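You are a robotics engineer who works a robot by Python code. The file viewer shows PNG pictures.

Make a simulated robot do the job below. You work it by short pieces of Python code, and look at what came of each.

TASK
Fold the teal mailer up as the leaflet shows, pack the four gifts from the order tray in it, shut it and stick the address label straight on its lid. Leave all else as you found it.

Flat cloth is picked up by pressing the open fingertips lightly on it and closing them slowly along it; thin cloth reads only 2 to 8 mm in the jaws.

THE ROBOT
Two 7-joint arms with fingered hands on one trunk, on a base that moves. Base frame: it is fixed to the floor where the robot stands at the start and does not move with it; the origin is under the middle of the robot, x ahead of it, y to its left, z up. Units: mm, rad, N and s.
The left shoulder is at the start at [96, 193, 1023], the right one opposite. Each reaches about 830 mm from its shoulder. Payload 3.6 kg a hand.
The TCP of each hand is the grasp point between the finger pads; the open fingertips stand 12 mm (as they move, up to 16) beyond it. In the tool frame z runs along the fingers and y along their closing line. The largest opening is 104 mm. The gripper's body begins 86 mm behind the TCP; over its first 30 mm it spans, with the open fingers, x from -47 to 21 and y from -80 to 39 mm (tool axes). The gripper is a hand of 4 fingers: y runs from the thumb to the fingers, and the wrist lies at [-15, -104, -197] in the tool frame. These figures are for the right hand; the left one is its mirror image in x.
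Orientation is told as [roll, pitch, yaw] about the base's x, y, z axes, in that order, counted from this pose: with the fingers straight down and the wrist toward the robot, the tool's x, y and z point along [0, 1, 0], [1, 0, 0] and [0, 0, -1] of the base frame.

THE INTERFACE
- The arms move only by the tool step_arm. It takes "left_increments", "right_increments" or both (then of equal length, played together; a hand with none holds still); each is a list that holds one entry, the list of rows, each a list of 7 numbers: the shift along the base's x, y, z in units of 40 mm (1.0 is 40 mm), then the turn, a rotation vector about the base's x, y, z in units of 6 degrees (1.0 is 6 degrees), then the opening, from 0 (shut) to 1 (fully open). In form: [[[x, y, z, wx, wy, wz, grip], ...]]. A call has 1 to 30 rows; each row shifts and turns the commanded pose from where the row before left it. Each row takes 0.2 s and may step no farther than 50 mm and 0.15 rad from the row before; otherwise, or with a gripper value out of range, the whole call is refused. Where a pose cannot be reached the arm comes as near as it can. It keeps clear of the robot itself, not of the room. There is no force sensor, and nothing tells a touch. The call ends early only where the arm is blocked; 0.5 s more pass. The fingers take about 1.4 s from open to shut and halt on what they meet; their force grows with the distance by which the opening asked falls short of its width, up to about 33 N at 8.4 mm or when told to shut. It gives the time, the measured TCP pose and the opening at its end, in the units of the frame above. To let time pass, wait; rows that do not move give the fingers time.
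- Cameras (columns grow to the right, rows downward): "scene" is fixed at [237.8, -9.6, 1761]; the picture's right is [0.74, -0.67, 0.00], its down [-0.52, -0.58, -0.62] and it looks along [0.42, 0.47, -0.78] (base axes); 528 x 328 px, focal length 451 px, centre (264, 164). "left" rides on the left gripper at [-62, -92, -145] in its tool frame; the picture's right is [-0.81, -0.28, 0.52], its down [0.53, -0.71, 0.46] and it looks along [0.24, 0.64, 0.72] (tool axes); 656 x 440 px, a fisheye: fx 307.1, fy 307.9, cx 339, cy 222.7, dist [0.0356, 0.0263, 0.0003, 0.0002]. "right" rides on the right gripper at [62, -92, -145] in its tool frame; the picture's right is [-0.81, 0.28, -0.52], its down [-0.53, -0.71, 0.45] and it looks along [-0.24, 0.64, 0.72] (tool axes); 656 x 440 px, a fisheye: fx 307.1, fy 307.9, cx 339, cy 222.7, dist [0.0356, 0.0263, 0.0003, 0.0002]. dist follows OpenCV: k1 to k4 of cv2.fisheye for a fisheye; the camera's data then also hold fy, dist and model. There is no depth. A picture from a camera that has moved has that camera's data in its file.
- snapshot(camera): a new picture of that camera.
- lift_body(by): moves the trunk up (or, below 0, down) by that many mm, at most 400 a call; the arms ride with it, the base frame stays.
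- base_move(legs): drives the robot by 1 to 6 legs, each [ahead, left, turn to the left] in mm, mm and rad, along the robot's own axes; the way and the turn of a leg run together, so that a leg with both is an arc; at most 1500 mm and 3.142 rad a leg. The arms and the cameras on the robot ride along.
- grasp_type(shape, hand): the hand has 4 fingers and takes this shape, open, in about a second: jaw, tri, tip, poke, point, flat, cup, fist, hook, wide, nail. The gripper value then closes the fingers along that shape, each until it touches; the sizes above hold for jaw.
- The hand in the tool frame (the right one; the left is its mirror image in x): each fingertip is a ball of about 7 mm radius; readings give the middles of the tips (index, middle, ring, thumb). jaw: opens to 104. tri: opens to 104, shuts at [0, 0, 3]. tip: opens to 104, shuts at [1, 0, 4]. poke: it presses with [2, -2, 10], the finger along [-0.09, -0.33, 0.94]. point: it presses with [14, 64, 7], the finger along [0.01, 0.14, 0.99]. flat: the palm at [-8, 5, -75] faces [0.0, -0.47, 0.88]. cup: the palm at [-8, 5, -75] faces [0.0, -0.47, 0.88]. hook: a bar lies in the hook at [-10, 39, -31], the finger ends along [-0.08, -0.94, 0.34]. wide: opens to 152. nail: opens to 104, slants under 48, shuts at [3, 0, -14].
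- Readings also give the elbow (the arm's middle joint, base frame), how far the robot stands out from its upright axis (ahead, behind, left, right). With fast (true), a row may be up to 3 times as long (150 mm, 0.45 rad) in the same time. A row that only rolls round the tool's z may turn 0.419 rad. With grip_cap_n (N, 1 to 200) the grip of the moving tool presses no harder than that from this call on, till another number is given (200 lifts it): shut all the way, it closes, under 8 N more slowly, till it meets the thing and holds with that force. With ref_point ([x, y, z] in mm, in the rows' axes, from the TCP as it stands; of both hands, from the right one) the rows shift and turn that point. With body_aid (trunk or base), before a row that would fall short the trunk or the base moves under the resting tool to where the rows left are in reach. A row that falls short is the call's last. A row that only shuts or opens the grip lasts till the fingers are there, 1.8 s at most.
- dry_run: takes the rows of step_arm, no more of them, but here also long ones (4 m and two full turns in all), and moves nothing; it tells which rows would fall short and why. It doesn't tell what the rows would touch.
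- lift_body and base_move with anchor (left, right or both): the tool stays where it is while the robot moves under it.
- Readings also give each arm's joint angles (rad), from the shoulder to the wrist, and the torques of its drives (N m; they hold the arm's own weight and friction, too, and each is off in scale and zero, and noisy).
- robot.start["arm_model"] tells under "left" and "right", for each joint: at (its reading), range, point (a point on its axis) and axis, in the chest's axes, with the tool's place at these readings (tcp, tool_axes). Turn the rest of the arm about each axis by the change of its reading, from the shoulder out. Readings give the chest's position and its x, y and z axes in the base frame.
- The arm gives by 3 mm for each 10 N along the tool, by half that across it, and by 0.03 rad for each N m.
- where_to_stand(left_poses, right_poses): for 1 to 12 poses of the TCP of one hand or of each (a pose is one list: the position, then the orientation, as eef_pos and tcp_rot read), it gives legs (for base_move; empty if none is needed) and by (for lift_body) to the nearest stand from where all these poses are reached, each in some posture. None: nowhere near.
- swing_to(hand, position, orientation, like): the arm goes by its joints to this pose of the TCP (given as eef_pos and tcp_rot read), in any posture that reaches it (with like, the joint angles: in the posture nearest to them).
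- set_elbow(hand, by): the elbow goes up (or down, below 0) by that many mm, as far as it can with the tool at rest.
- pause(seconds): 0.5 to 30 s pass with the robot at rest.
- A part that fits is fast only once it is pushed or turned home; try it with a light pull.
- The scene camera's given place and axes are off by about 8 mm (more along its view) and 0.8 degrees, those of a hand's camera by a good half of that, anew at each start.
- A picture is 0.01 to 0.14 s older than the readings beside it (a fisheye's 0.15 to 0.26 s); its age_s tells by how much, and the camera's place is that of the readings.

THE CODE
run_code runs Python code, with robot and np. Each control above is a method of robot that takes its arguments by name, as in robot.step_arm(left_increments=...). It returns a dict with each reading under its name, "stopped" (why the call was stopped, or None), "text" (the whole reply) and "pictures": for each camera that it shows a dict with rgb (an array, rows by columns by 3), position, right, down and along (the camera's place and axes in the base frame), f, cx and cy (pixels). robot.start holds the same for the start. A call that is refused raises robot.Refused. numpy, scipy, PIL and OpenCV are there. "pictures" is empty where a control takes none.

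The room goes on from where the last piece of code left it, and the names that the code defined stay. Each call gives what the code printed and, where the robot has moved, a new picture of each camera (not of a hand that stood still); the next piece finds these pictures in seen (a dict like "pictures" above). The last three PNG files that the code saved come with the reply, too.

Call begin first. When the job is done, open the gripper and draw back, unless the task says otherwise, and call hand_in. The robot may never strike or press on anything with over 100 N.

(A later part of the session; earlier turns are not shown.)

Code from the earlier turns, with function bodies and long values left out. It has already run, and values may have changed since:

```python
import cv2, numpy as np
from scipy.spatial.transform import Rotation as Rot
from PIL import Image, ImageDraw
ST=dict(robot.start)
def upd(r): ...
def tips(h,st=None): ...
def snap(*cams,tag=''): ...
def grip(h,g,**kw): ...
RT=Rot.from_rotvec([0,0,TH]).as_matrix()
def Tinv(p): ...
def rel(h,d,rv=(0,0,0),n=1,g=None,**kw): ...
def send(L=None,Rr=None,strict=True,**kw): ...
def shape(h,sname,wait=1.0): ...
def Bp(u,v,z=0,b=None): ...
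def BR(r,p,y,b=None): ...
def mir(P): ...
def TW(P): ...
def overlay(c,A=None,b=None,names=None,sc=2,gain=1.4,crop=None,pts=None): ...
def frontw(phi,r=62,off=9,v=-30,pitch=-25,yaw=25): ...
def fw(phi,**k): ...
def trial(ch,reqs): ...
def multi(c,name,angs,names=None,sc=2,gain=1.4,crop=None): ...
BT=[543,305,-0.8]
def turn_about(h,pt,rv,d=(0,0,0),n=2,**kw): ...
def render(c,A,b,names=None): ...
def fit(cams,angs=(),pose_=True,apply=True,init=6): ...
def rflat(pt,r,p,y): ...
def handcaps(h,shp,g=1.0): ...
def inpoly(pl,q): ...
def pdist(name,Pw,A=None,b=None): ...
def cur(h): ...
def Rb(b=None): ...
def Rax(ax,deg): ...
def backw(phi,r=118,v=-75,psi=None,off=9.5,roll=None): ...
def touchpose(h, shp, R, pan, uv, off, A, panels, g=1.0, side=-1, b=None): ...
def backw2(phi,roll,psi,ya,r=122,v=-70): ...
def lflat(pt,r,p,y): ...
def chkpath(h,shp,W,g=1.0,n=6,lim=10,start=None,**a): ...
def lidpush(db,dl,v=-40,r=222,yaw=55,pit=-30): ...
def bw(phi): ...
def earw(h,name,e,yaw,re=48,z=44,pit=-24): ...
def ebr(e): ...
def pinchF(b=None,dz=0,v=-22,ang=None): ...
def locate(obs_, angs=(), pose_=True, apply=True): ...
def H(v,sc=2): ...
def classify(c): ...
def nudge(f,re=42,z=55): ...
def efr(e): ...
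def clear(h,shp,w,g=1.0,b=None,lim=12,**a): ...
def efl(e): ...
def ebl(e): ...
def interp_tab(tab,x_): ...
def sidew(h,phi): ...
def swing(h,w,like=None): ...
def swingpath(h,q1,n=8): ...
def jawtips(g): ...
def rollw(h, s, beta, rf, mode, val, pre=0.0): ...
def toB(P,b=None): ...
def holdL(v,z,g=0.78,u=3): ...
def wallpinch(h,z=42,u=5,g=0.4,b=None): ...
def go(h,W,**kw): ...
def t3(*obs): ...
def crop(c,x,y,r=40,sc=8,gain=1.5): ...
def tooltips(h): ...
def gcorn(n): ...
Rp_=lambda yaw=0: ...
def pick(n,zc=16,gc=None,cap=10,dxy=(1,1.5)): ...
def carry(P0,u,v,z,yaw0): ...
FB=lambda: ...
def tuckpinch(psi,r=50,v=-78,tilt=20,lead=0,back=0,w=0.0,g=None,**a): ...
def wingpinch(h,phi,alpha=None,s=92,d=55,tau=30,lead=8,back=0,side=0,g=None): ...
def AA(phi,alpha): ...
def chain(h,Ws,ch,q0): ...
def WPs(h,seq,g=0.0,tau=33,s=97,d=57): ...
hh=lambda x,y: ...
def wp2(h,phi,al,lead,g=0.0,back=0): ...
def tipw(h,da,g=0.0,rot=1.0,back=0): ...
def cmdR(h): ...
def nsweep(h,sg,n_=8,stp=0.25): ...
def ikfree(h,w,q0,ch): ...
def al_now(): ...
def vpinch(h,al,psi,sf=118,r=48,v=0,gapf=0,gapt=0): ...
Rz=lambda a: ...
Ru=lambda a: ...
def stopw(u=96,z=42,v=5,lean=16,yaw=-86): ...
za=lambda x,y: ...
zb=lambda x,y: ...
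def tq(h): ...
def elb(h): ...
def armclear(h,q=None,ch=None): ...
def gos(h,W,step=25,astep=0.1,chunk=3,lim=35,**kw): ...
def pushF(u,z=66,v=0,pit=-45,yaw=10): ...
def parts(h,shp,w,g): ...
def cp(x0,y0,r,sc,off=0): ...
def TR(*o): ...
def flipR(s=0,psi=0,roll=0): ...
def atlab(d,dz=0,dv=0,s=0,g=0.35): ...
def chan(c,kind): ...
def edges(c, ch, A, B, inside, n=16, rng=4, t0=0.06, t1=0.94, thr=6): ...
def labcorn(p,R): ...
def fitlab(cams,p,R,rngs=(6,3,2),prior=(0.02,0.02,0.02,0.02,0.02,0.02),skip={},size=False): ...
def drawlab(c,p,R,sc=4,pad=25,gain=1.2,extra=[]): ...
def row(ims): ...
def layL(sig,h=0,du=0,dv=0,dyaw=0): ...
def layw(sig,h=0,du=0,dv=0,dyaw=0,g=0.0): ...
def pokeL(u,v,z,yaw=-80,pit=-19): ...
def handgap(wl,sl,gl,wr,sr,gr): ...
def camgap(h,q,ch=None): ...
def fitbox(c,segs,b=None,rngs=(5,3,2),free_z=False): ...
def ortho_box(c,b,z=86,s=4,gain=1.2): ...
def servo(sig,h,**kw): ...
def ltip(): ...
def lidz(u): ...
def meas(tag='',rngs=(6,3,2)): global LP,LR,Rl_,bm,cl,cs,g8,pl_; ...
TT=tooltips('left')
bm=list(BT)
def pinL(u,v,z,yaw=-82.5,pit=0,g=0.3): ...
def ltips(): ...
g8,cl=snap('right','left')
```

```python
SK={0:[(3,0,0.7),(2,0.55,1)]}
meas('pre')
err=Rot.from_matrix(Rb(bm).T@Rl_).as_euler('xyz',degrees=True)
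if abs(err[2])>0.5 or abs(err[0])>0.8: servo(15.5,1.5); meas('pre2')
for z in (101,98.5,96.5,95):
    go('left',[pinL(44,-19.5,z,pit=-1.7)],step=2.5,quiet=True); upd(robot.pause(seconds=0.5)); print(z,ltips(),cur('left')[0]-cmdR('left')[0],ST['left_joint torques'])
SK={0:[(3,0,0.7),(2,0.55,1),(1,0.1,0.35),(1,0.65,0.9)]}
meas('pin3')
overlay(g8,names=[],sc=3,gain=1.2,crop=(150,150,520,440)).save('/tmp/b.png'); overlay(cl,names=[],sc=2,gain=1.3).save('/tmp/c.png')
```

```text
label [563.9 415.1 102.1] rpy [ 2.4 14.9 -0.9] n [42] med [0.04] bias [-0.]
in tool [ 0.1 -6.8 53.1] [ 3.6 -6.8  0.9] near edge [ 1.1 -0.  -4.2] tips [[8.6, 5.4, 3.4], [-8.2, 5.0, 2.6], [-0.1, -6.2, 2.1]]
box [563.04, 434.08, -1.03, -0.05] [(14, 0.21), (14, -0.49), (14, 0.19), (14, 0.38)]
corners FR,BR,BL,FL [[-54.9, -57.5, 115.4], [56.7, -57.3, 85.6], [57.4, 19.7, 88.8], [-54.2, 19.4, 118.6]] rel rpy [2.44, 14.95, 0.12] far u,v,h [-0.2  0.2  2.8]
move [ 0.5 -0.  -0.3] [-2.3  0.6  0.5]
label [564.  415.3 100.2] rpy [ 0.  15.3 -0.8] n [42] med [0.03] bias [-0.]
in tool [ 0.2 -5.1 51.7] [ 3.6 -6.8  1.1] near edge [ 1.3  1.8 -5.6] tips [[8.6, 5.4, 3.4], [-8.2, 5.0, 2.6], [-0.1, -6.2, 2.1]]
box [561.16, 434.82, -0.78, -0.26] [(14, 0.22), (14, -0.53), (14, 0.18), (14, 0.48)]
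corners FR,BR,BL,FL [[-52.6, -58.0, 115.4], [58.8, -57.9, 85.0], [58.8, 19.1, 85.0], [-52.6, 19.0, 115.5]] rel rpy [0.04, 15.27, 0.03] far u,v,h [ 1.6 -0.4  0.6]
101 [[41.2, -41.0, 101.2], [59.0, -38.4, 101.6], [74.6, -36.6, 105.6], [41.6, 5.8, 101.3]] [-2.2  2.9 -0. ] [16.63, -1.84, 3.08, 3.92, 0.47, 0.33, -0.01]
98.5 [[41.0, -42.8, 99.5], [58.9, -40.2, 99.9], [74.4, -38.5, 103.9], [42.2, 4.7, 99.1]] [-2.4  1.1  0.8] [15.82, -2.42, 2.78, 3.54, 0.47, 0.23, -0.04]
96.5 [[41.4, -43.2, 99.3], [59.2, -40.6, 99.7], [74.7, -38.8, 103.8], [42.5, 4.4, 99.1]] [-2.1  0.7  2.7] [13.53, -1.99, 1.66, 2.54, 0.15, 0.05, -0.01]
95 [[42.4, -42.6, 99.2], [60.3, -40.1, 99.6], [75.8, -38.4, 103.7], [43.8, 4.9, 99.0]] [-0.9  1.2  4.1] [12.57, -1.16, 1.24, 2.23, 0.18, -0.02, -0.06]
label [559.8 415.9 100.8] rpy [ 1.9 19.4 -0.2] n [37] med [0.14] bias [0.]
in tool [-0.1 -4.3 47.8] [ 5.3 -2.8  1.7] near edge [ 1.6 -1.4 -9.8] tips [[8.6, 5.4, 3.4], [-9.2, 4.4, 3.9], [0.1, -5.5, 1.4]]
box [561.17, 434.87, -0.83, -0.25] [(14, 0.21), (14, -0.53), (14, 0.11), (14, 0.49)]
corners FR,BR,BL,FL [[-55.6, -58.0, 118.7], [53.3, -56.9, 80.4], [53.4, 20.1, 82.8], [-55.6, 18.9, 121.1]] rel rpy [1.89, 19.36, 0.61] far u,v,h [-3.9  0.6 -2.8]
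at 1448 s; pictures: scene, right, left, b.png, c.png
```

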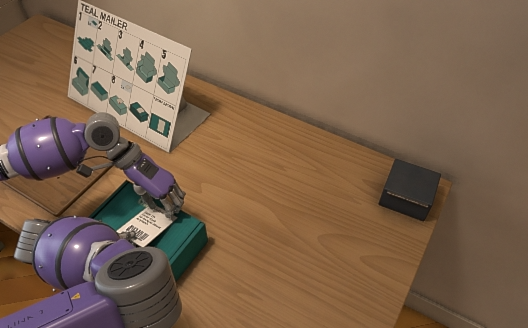

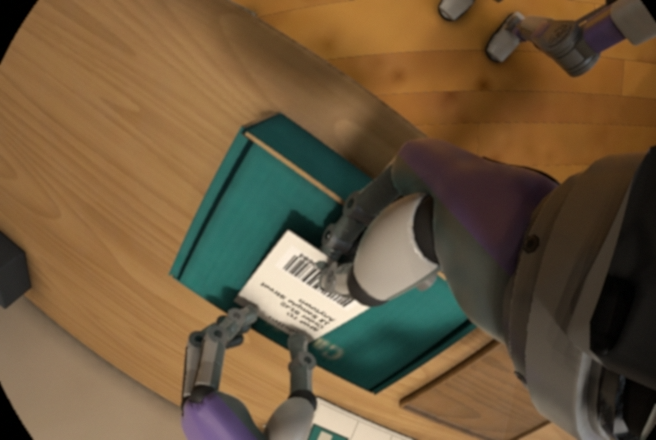

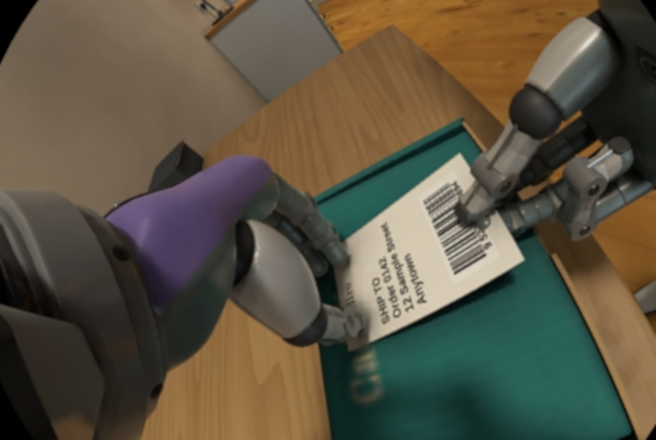

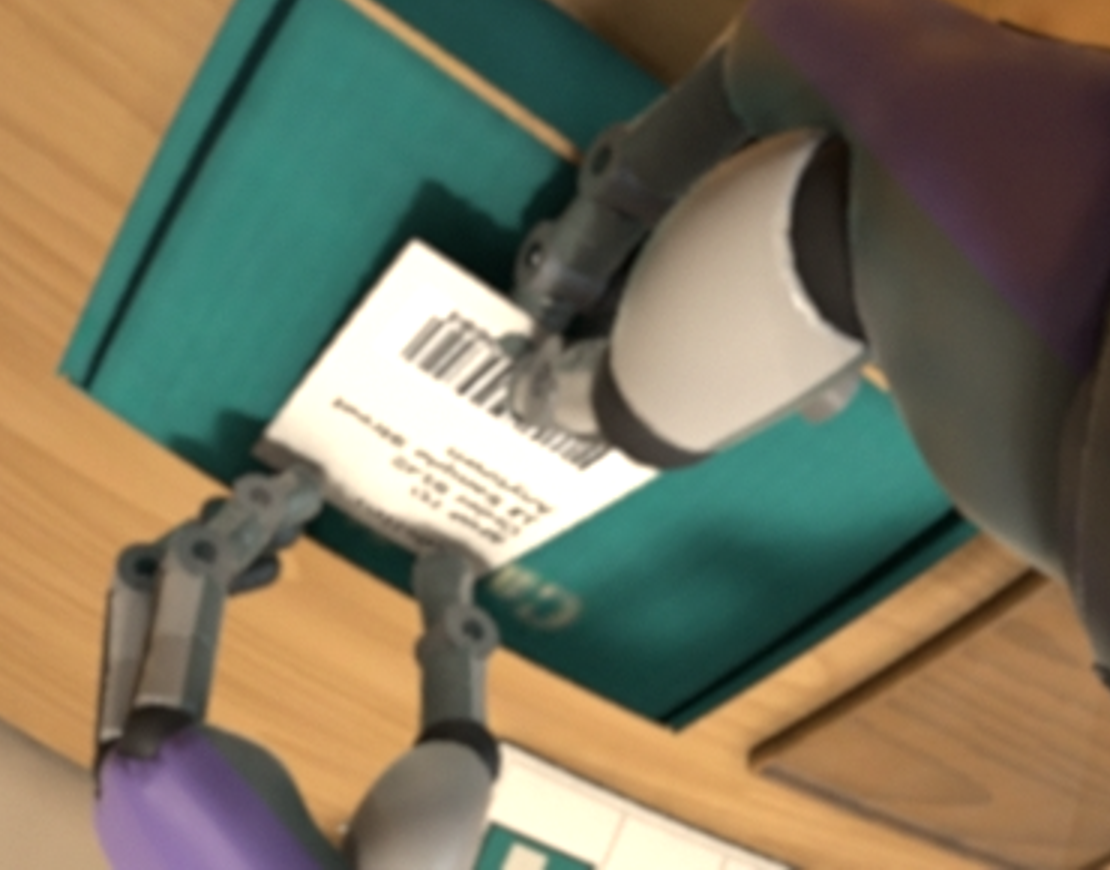

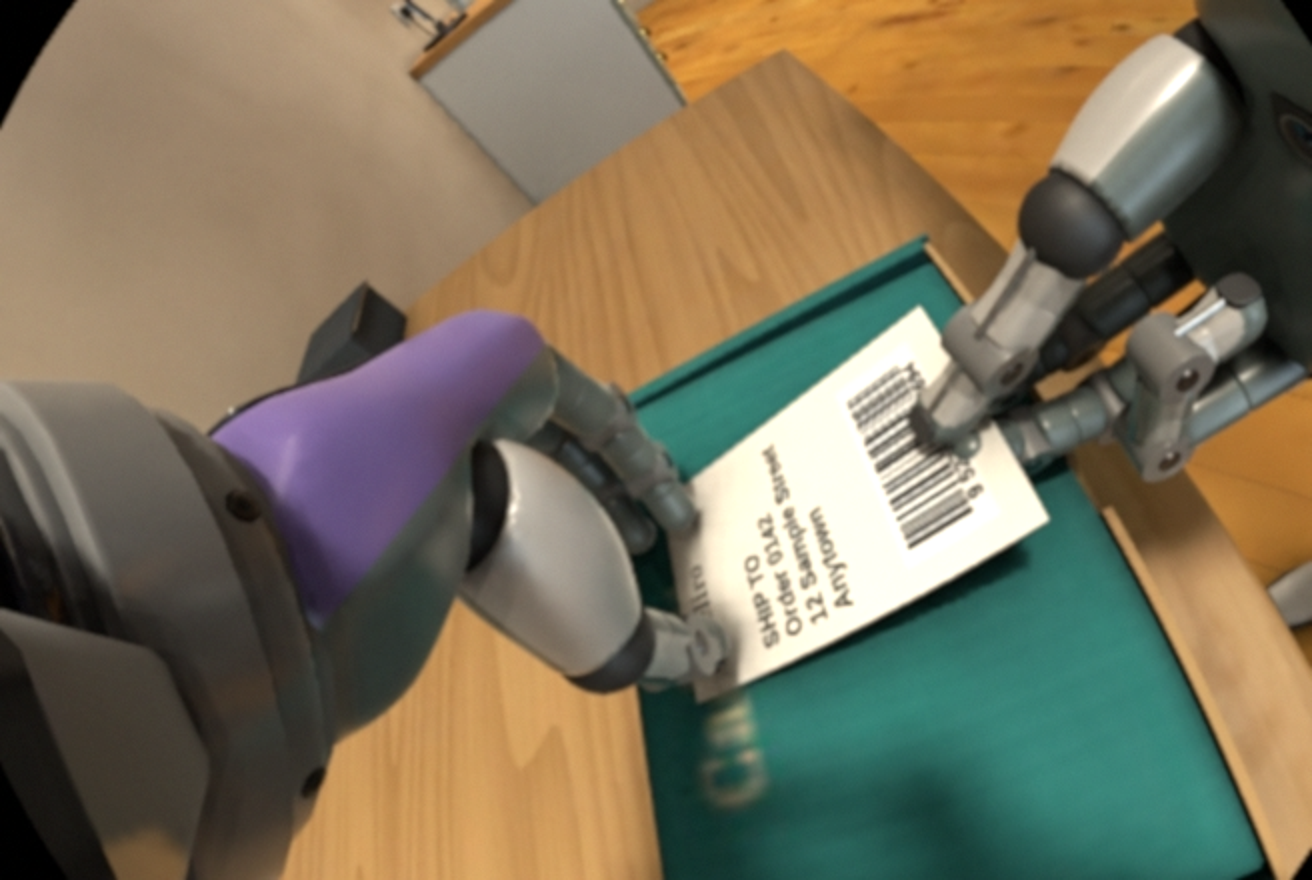

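```python
c0=snap('left')
send(None,[[0,0,0,0,0,0,g] for g in (0.05,0.09,0.12,0.12)]); upd(robot.pause(seconds=1.0)); c1=snap('left')
print(np.round(tooltips('right')[[0,1,3]],1).tolist(),ltips(),cur('left')[0]-cmdR('left')[0],ST['left_joint torques'])
rel('right',(-5,0,0),n=4,g=0.12); upd(robot.pause(seconds=0.8)); c2=snap('left')
print(np.round(tooltips('right')[[0,1,3]],1).tolist(),ltips(),cur('left')[0]-cmdR('left')[0],ST['left_joint torques'])
def gridded(c): 
    I=overlay(c,names=[],sc=3,gain=1.15,crop=(320,130,600,370)); d=ImageDraw.Draw(I,'RGBA')
    for x_ in range(0,I.width,60): d.line([x_,0,x_,I.height],fill=(255,0,0,70))
    for y_ in range(0,I.height,60): d.line([0,y_,I.width,y_],fill=(255,0,0,70))
    return I
row([gridded(c0),gridded(c1)]).save('/tmp/c4.png'); gridded(c2).save('/tmp/c5.png')
```

```text
[[8.0, 14.0, 4.2], [-8.0, 13.2, 3.4], [0.2, -13.7, 3.6]] [[40.9, -42.4, 99.6], [58.7, -39.9, 100.1], [74.3, -38.1, 104.1], [41.3, 4.3, 98.3]] [-2.5  1.4  4.5] [13.34, -1.56, 1.83, 3.05, 0.26, 0.1, -0.02]
[[9.3, 12.7, 4.7], [-7.5, 14.6, 3.9], [0.2, -13.7, 3.6]] [[40.8, -42.6, 100.0], [58.6, -40.0, 100.4], [74.1, -38.3, 104.5], [41.8, 3.3, 99.2]] [-2.6  1.3  4.9] [13.17, -1.64, 1.65, 2.48, 0.08, 0.2, -0.14]
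at 1453 s; pictures: scene, right, c4.png, c5.png
```

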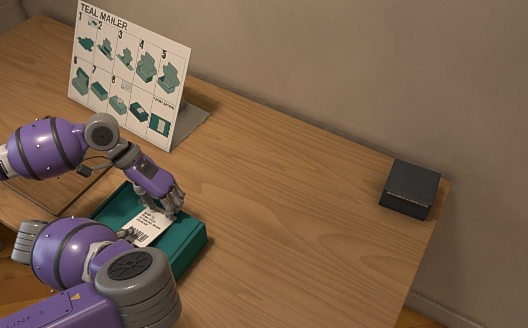

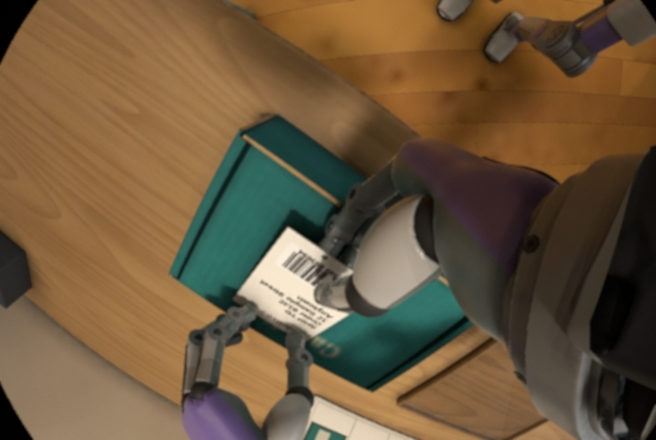

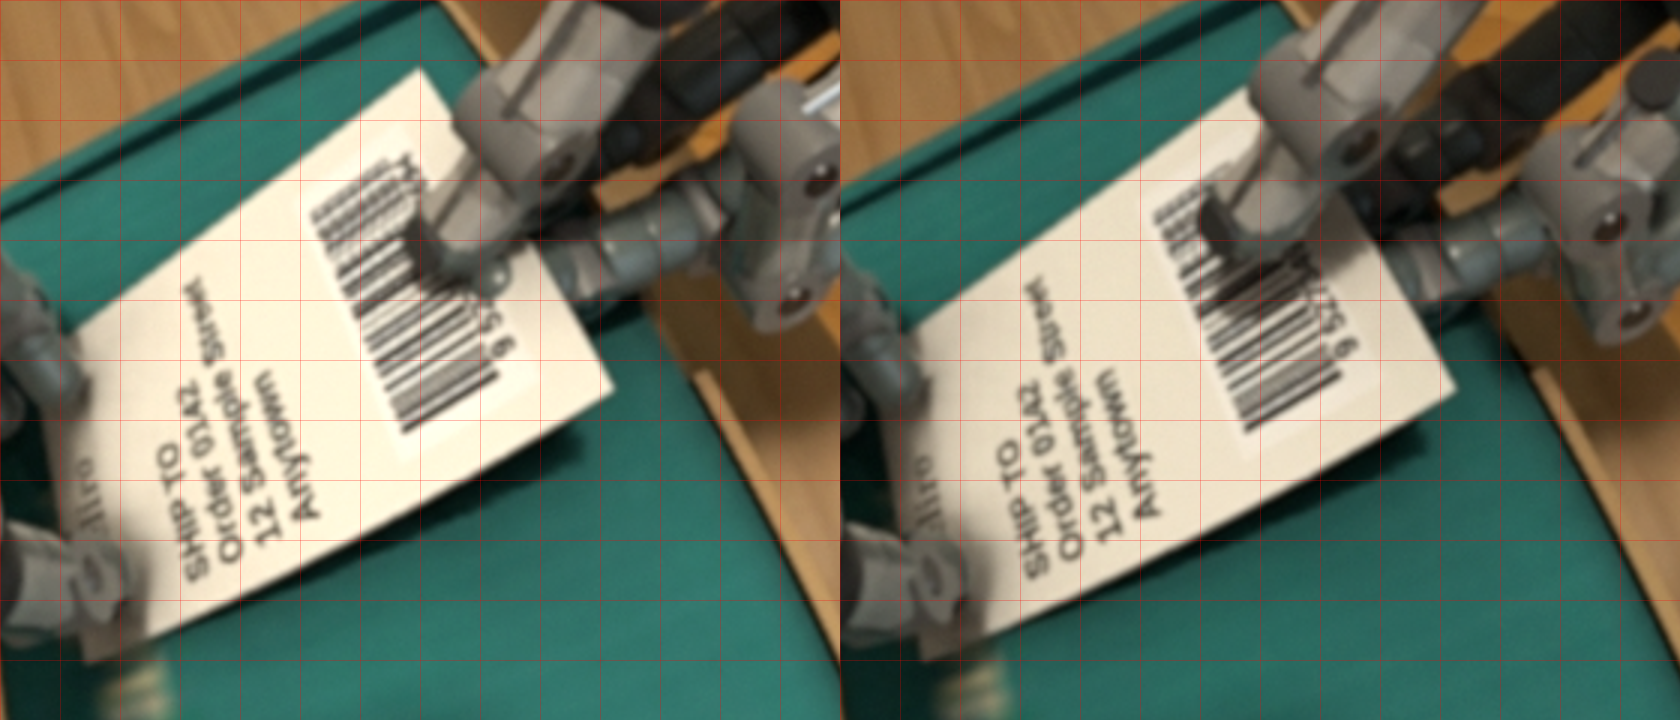

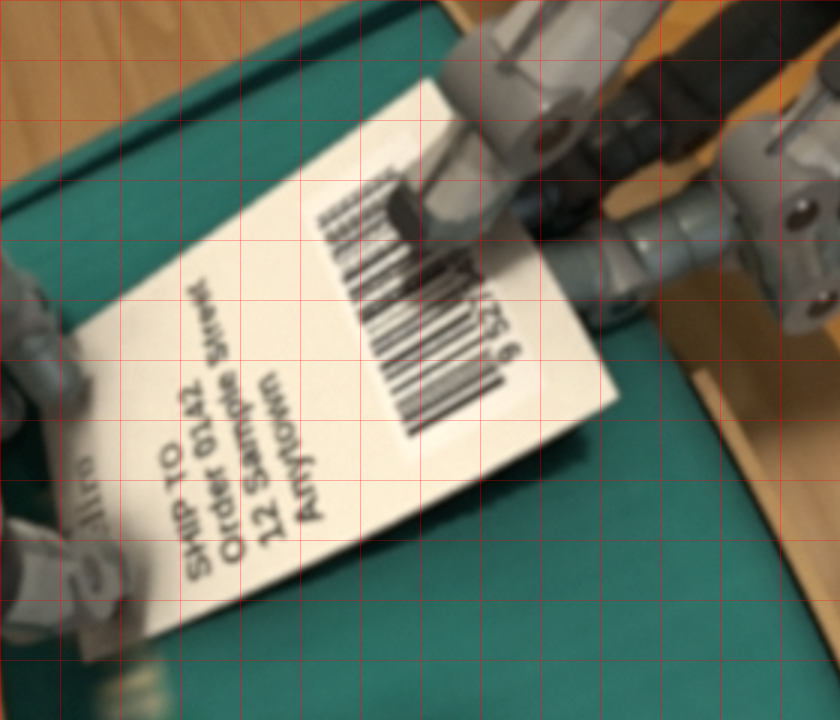

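```python
def rr(d,g,n): return [list(RT@np.array(d,float)/n/40)+[0,0,0,g]]*n
send(rr((0,0,-1),0.3,6),rr((-7,0,0),0.12,6)); upd(robot.pause(seconds=0.6)); c1=snap('left')
print(np.round(tooltips('right')[[0,1,3]],1).tolist(),ltips(),cur('left')[0]-cmdR('left')[0],ST['left_joint torques'])
send(rr((0,0,-2),0.3,8),rr((-12,0,1),0.12,8)); upd(robot.pause(seconds=0.8)); c2=snap('left')
print(np.round(tooltips('right')[[0,1,3]],1).tolist(),ltips(),cur('left')[0]-cmdR('left')[0],ST['left_joint torques'])
row([gridded(c1),gridded(c2)]).save('/tmp/c4.png'); g8=snap('right'); ortho_box(c2,BT,None).save('/tmp/a.png'); ortho_box(g8,BT,None).save('/tmp/b.png')
```

```text
[[9.3, 12.7, 4.7], [-9.1, 12.8, 3.9], [0.2, -13.7, 3.6]] [[41.0, -42.2, 98.0], [58.8, -39.7, 98.4], [74.3, -37.9, 102.5], [42.0, 3.6, 97.2]] [-2.4  1.6  3.9] [13.16, -0.98, 1.34, 1.99, -0.13, -0.1, -0.09]
[[9.3, 12.7, 4.7], [-9.2, 14.1, 4.0], [0.2, -13.7, 3.6]] [[40.9, -39.2, 93.7], [58.7, -36.6, 94.1], [74.3, -34.8, 98.1], [41.4, 7.7, 93.4]] [-2.5  4.7  1.5] [14.57, -1.72, 2.3, 3.1, 0.36, 0.57, -0.15]
at 1458 s; pictures: scene, right, left, c4.png, a.png, b.png
```

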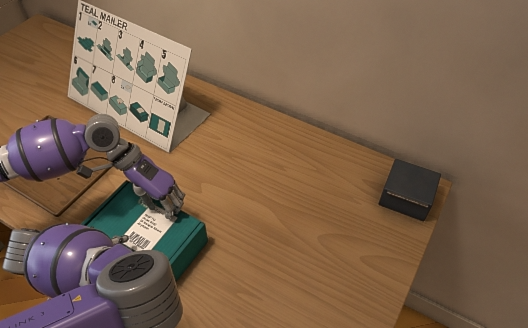

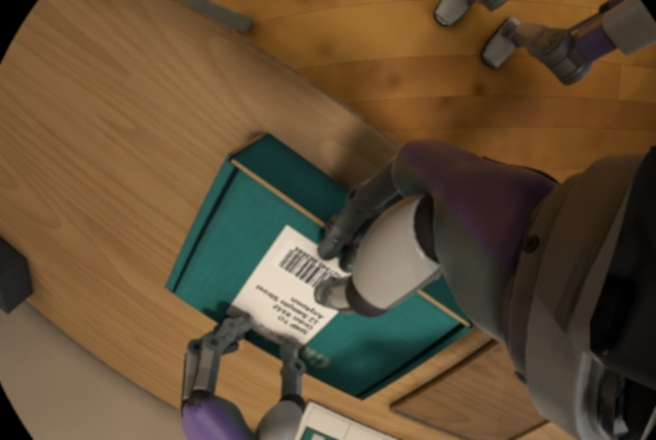

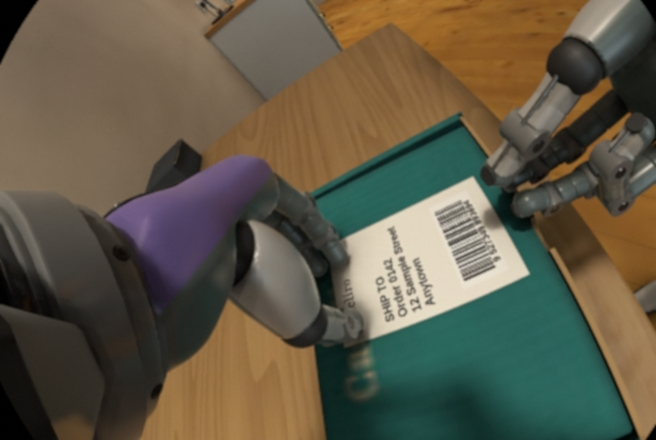

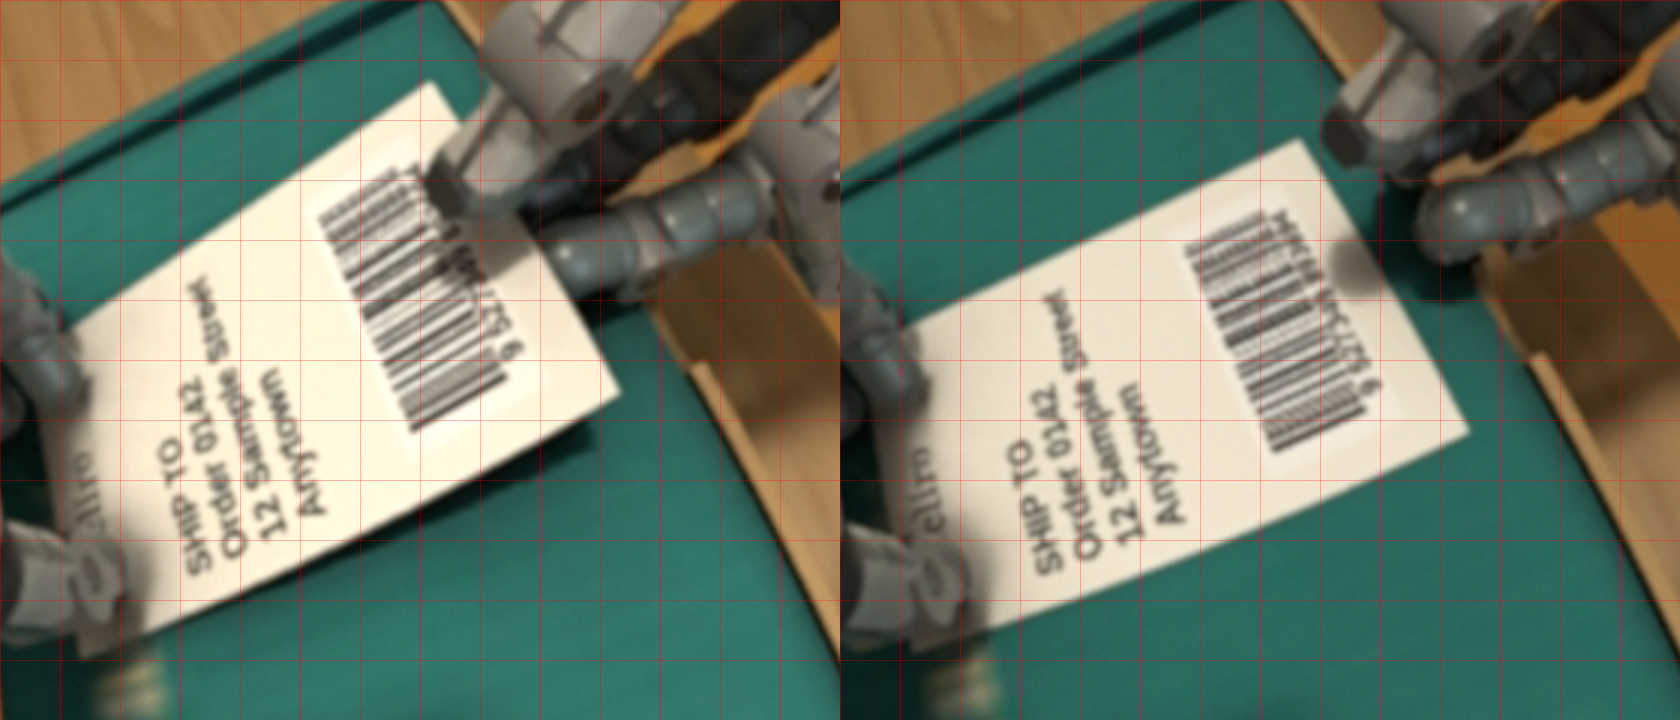

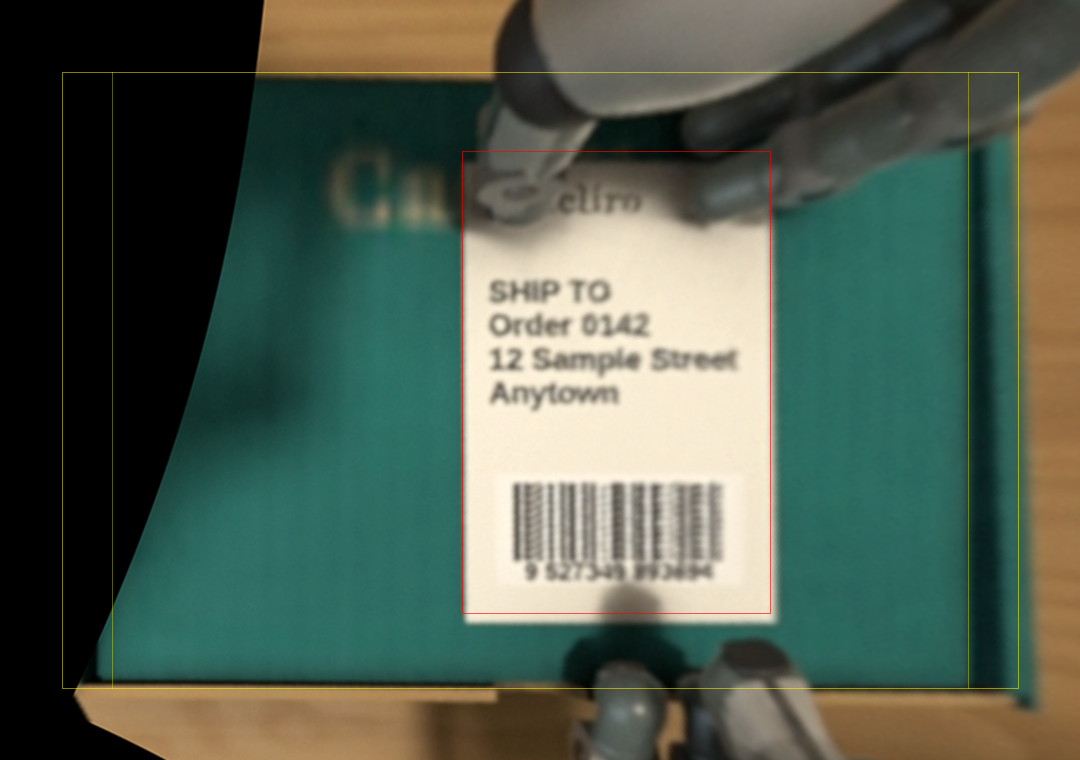

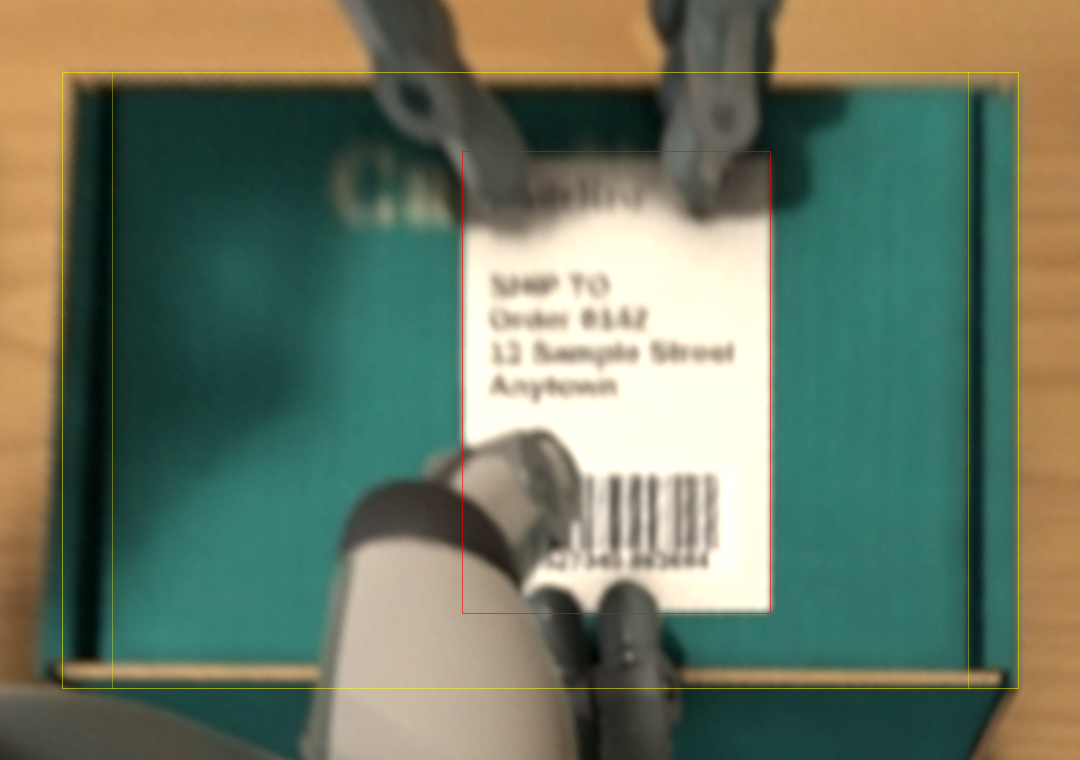

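```python
rel('right',(-15,0,25),n=4,g=0.12)
pc,Rc=cmdR('right')
gos('right',[(pc+[0,-20,40],Rc,0.3),(np.array([520,230,200.]),flipR(15,-5),0.3)],step=20)
def pressat(u,v,zt,hold=2.0,first=False):
    if not first:
        go('left',[pinL(u,v,zt+8,pit=-1.7)],step=12,quiet=True); upd(robot.pause(seconds=0.5))
    t0=ST['left_joint torques'][0] if not first else 16.6
    z=zt-2
    for k in range(6):
        go('left',[pinL(u,v,z,pit=-1.7)],step=2.5,quiet=True); upd(robot.pause(seconds=0.5))
        F=(t0-ST['left_joint torques'][0])/0.5; e=(cur('left')[0]-cmdR('left')[0])[2]
        if F>10 or e>6: break
        z-=1.5
    upd(robot.pause(seconds=hold)); print(u,v,'z',z,'F~',round(F,1),'err',round(e,1),ltips()[0],ltips()[3])
    go('left',[pinL(u,v,zt+8,pit=-1.7)],step=4,quiet=True)
pressat(44,-19.5,92,first=True)
upd(robot.pause(seconds=0.5)); ca=snap('left')
pressat(15,-21,91.5)
pressat(-12,-21,90.5)
pressat(-43,-21,89)
upd(robot.pause(seconds=0.5)); cl=snap('left')
ortho_box(cl,BT,None).save('/tmp/a.png')
```

```text
right at [518.7 230.2 200.3] err [-1.3  0.2  0.3] elbow [191.  37. 434.] minclear 160 {'box': 191, 'table': 262, 'tray': 463, 'leaflet': 476, 'disp': 605} [ 2.2  1.3 -2.1  2.3  0.7 -1.1 -1.8]
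44 -19.5 z 88.5 F~ 11.3 err 5.5 [41.5, -42.8, 94.1] [42.0, 5.0, 94.1]
15 -21 z 85.0 F~ 11.7 err 7.8 [12.1, -42.7, 92.5] [13.3, 4.9, 92.2]
-12 -21 z 87.0 F~ 10.4 err 6.5 [-14.3, -44.9, 93.1] [-14.4, 1.6, 92.4]
-43 -21 z 85.5 F~ 10.7 err 6.4 [-45.8, -43.6, 91.4] [-45.1, 4.1, 91.1]
at 1495 s; pictures: scene, right, left, a.png
```

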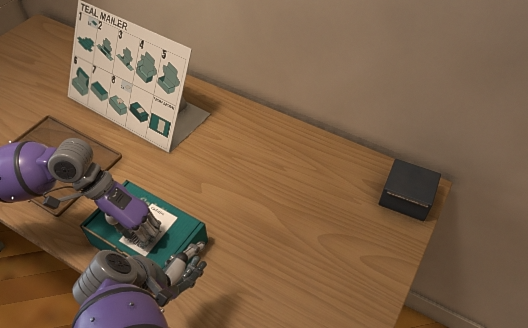

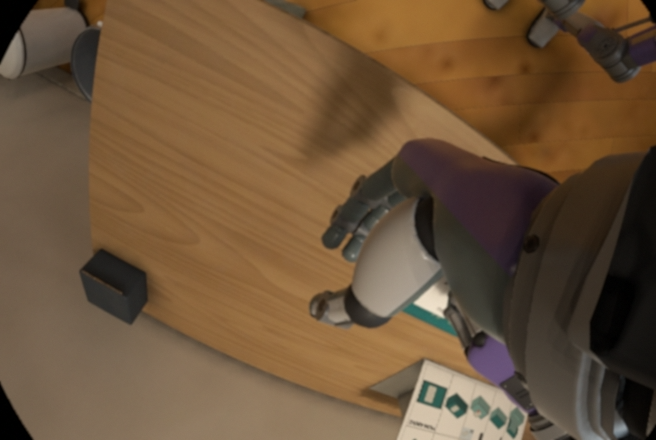

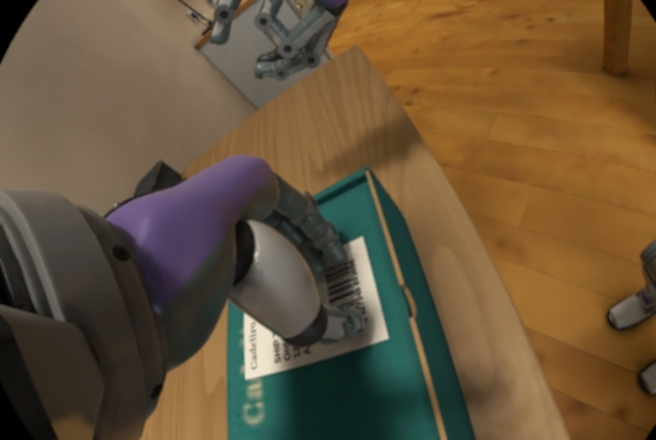

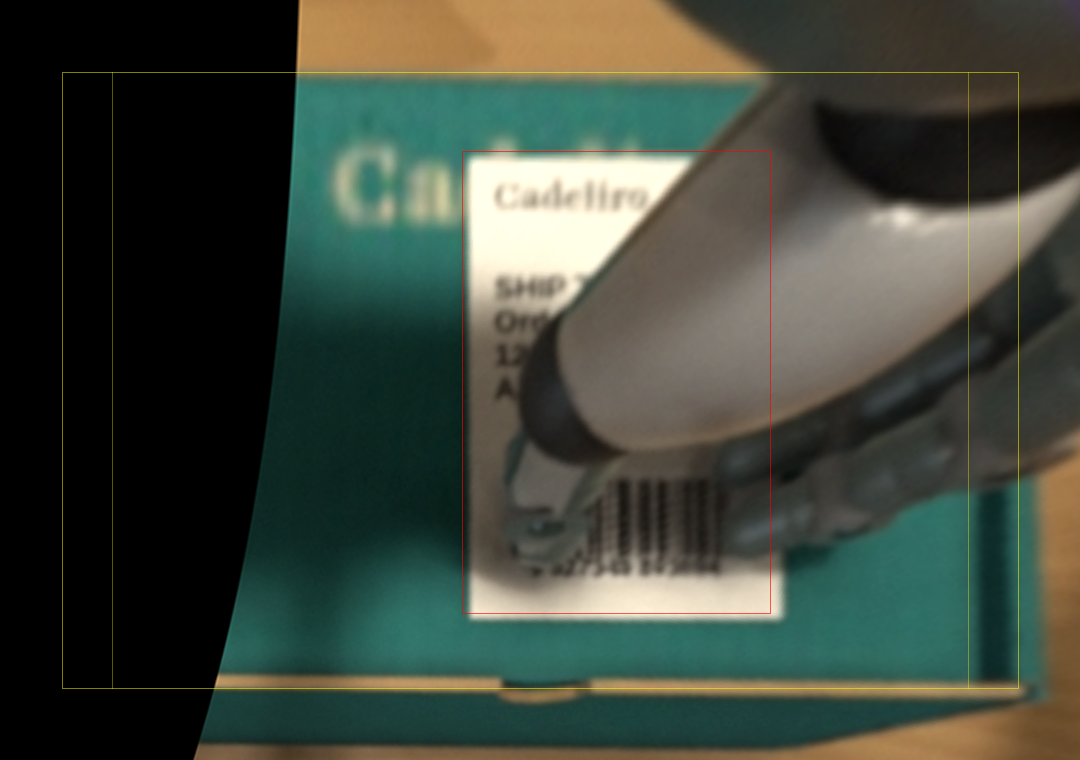

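```python
go('left',[pinL(2,-21,99,pit=-1.7)],step=12,quiet=True); upd(robot.pause(seconds=0.6)); cA=snap('left'); t0=ST['left_joint torques'][0]
go('left',[pinL(2,-21,90,pit=-1.7)],step=2.5,quiet=True); upd(robot.pause(seconds=0.6)); print((t0-ST['left_joint torques'][0])/0.5,ltips())
go('left',[pinL(9,-21,90.3,pit=-1.7)],step=1,quiet=True); upd(robot.pause(seconds=0.6)); print((t0-ST['left_joint torques'][0])/0.5,ltips())
go('left',[pinL(9,-21,99,pit=-1.7),pinL(2,-21,99,pit=-1.7)],step=4,quiet=True); upd(robot.pause(seconds=0.6)); cB=snap('left')
A_,B_=ortho_box(cA,BT,None),ortho_box(cB,BT,None)
row([A_.crop((280,40,1080,740)),B_.crop((280,40,1080,740))]).save('/tmp/a.png')
```

```text
5.84 [[-1.1, -43.6, 93.2], [16.7, -41.1, 93.6], [32.2, -39.3, 97.7], [-0.8, 3.2, 93.1]]
4.380000000000003 [[6.8, -46.3, 93.9], [24.2, -44.3, 93.9], [40.0, -42.4, 98.4], [7.0, 0.8, 93.3]]
at 1503 s; pictures: scene, left, a.png
```

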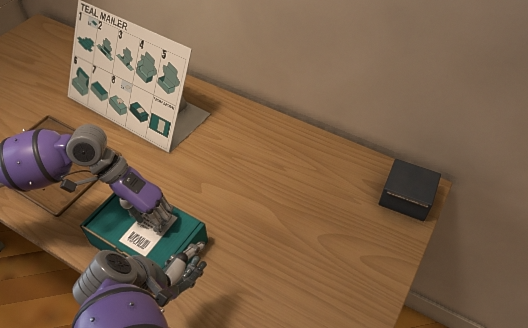

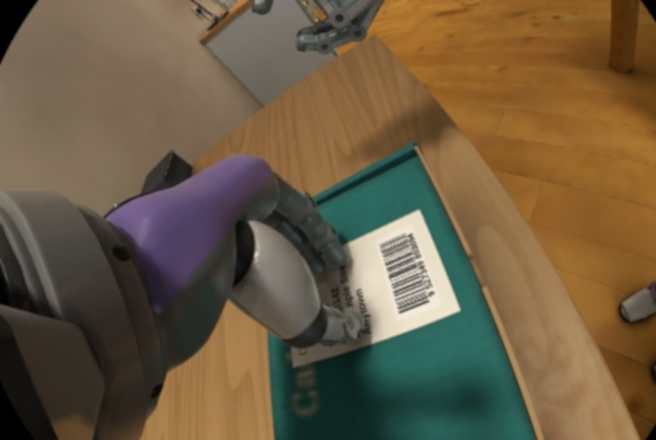

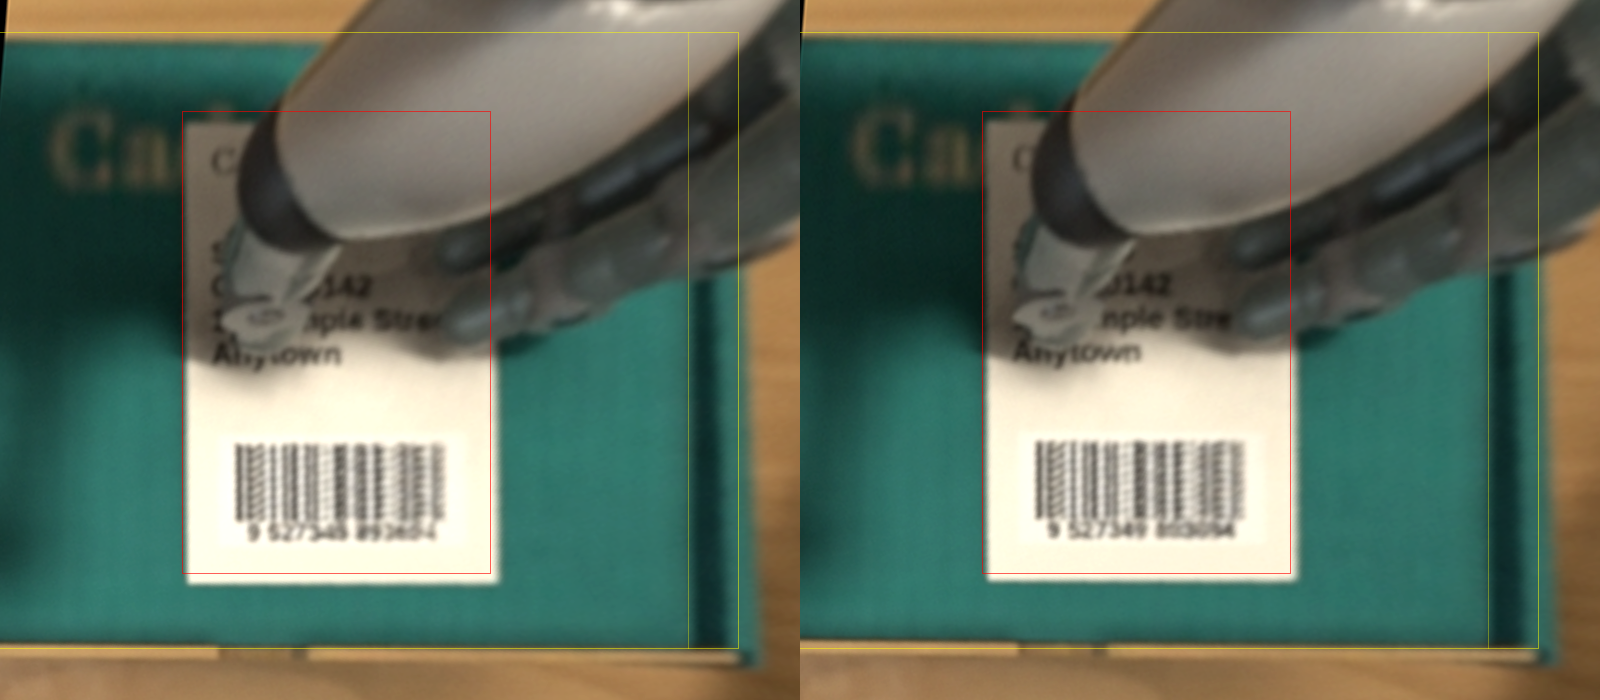

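```python
def press2(u,v,g,yaw,Fmax=14,hold=2.0):
    zt=lidz(u)+9
    go('left',[pinL(u,v,zt+8,yaw,-1.2,g)],step=10,quiet=True); upd(robot.pause(seconds=0.7)); t0=ST['left_joint torques'][0]; z=zt-4.5
    for k in range(6):
        go('left',[pinL(u,v,z,yaw,-1.2,g)],step=3,quiet=True); upd(robot.pause(seconds=0.5))
        F=(t0-ST['left_joint torques'][0])/0.5; e=(cur('left')[0]-cmdR('left')[0])[2]
        if F>Fmax or e>8.5: break
        z-=1.5
    upd(robot.pause(seconds=hold)); print(u,v,'z',round(z,1),'F~',round(F,1),'err',round(e,1),ltips()[0],ltips()[1],ltips()[3])
    go('left',[pinL(u,v,zt+8,yaw,-1.2,g)],step=4,quiet=True)
press2(-3,-20,0.1,-82)
press2(49,-20,0.42,-84.5,Fmax=12)
press2(-49,-20,0.42,-84.5,Fmax=12)
# stroke
go('left',[pinL(-45,-20,lidz(-45)+17,-82,-1.2,0.18),pinL(-45,-20,lidz(-45)+6,-82,-1.2,0.18)],step=4,quiet=True)
go('left',[pinL(38,-20,lidz(38)+6,-82,-1.2,0.18)],step=4,quiet=True); print(ltips())
go('left',[pinL(38,-20,lidz(38)+20,-82,-1.2,0.18)],step=4,quiet=True)
gos('left',[pinL(45,40,150,-80,-5,0.3),pinL(50,120,190,-70,-10,0.3)],step=20); upd(robot.pause(seconds=0.6))
cl,cs=snap('left','scene'); ortho_box(cl,BT,None).save('/tmp/a.png'); overlay(cl,names=[],sc=2,gain=1.2).save('/tmp/c.png')
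```

```text
-3 -20 z 84.8 F~ 16.8 err 8.4 [-6.8, -32.6, 92.1] [10.0, -30.3, 92.4] [-4.4, -8.0, 93.3]
49 -20 z 87.1 F~ 12.3 err 6.5 [45.7, -48.9, 93.3] [62.4, -47.2, 93.0] [46.6, 10.0, 93.0]
-49 -20 z 82.8 F~ 13.5 err 8.7 [-51.8, -47.6, 91.5] [-35.0, -46.0, 91.3] [-51.5, 12.0, 91.3]
[[32.9, -34.8, 91.9], [49.9, -33.5, 92.7], [66.6, -31.0, 95.8], [35.4, -1.3, 93.6]]
left at [614.4 559.3 194. ] err [-3.2  4.9  0.6] elbow [350. 861. 330.] minclear 120 {'box': 212, 'table': 270, 'tray': 243, 'leaflet': 168, 'disp': 730} [ 1.6  0.6 -1.1  1.4  1.6 -1.  -0.6]
at 1539 s; pictures: scene, left, a.png, c.png
```

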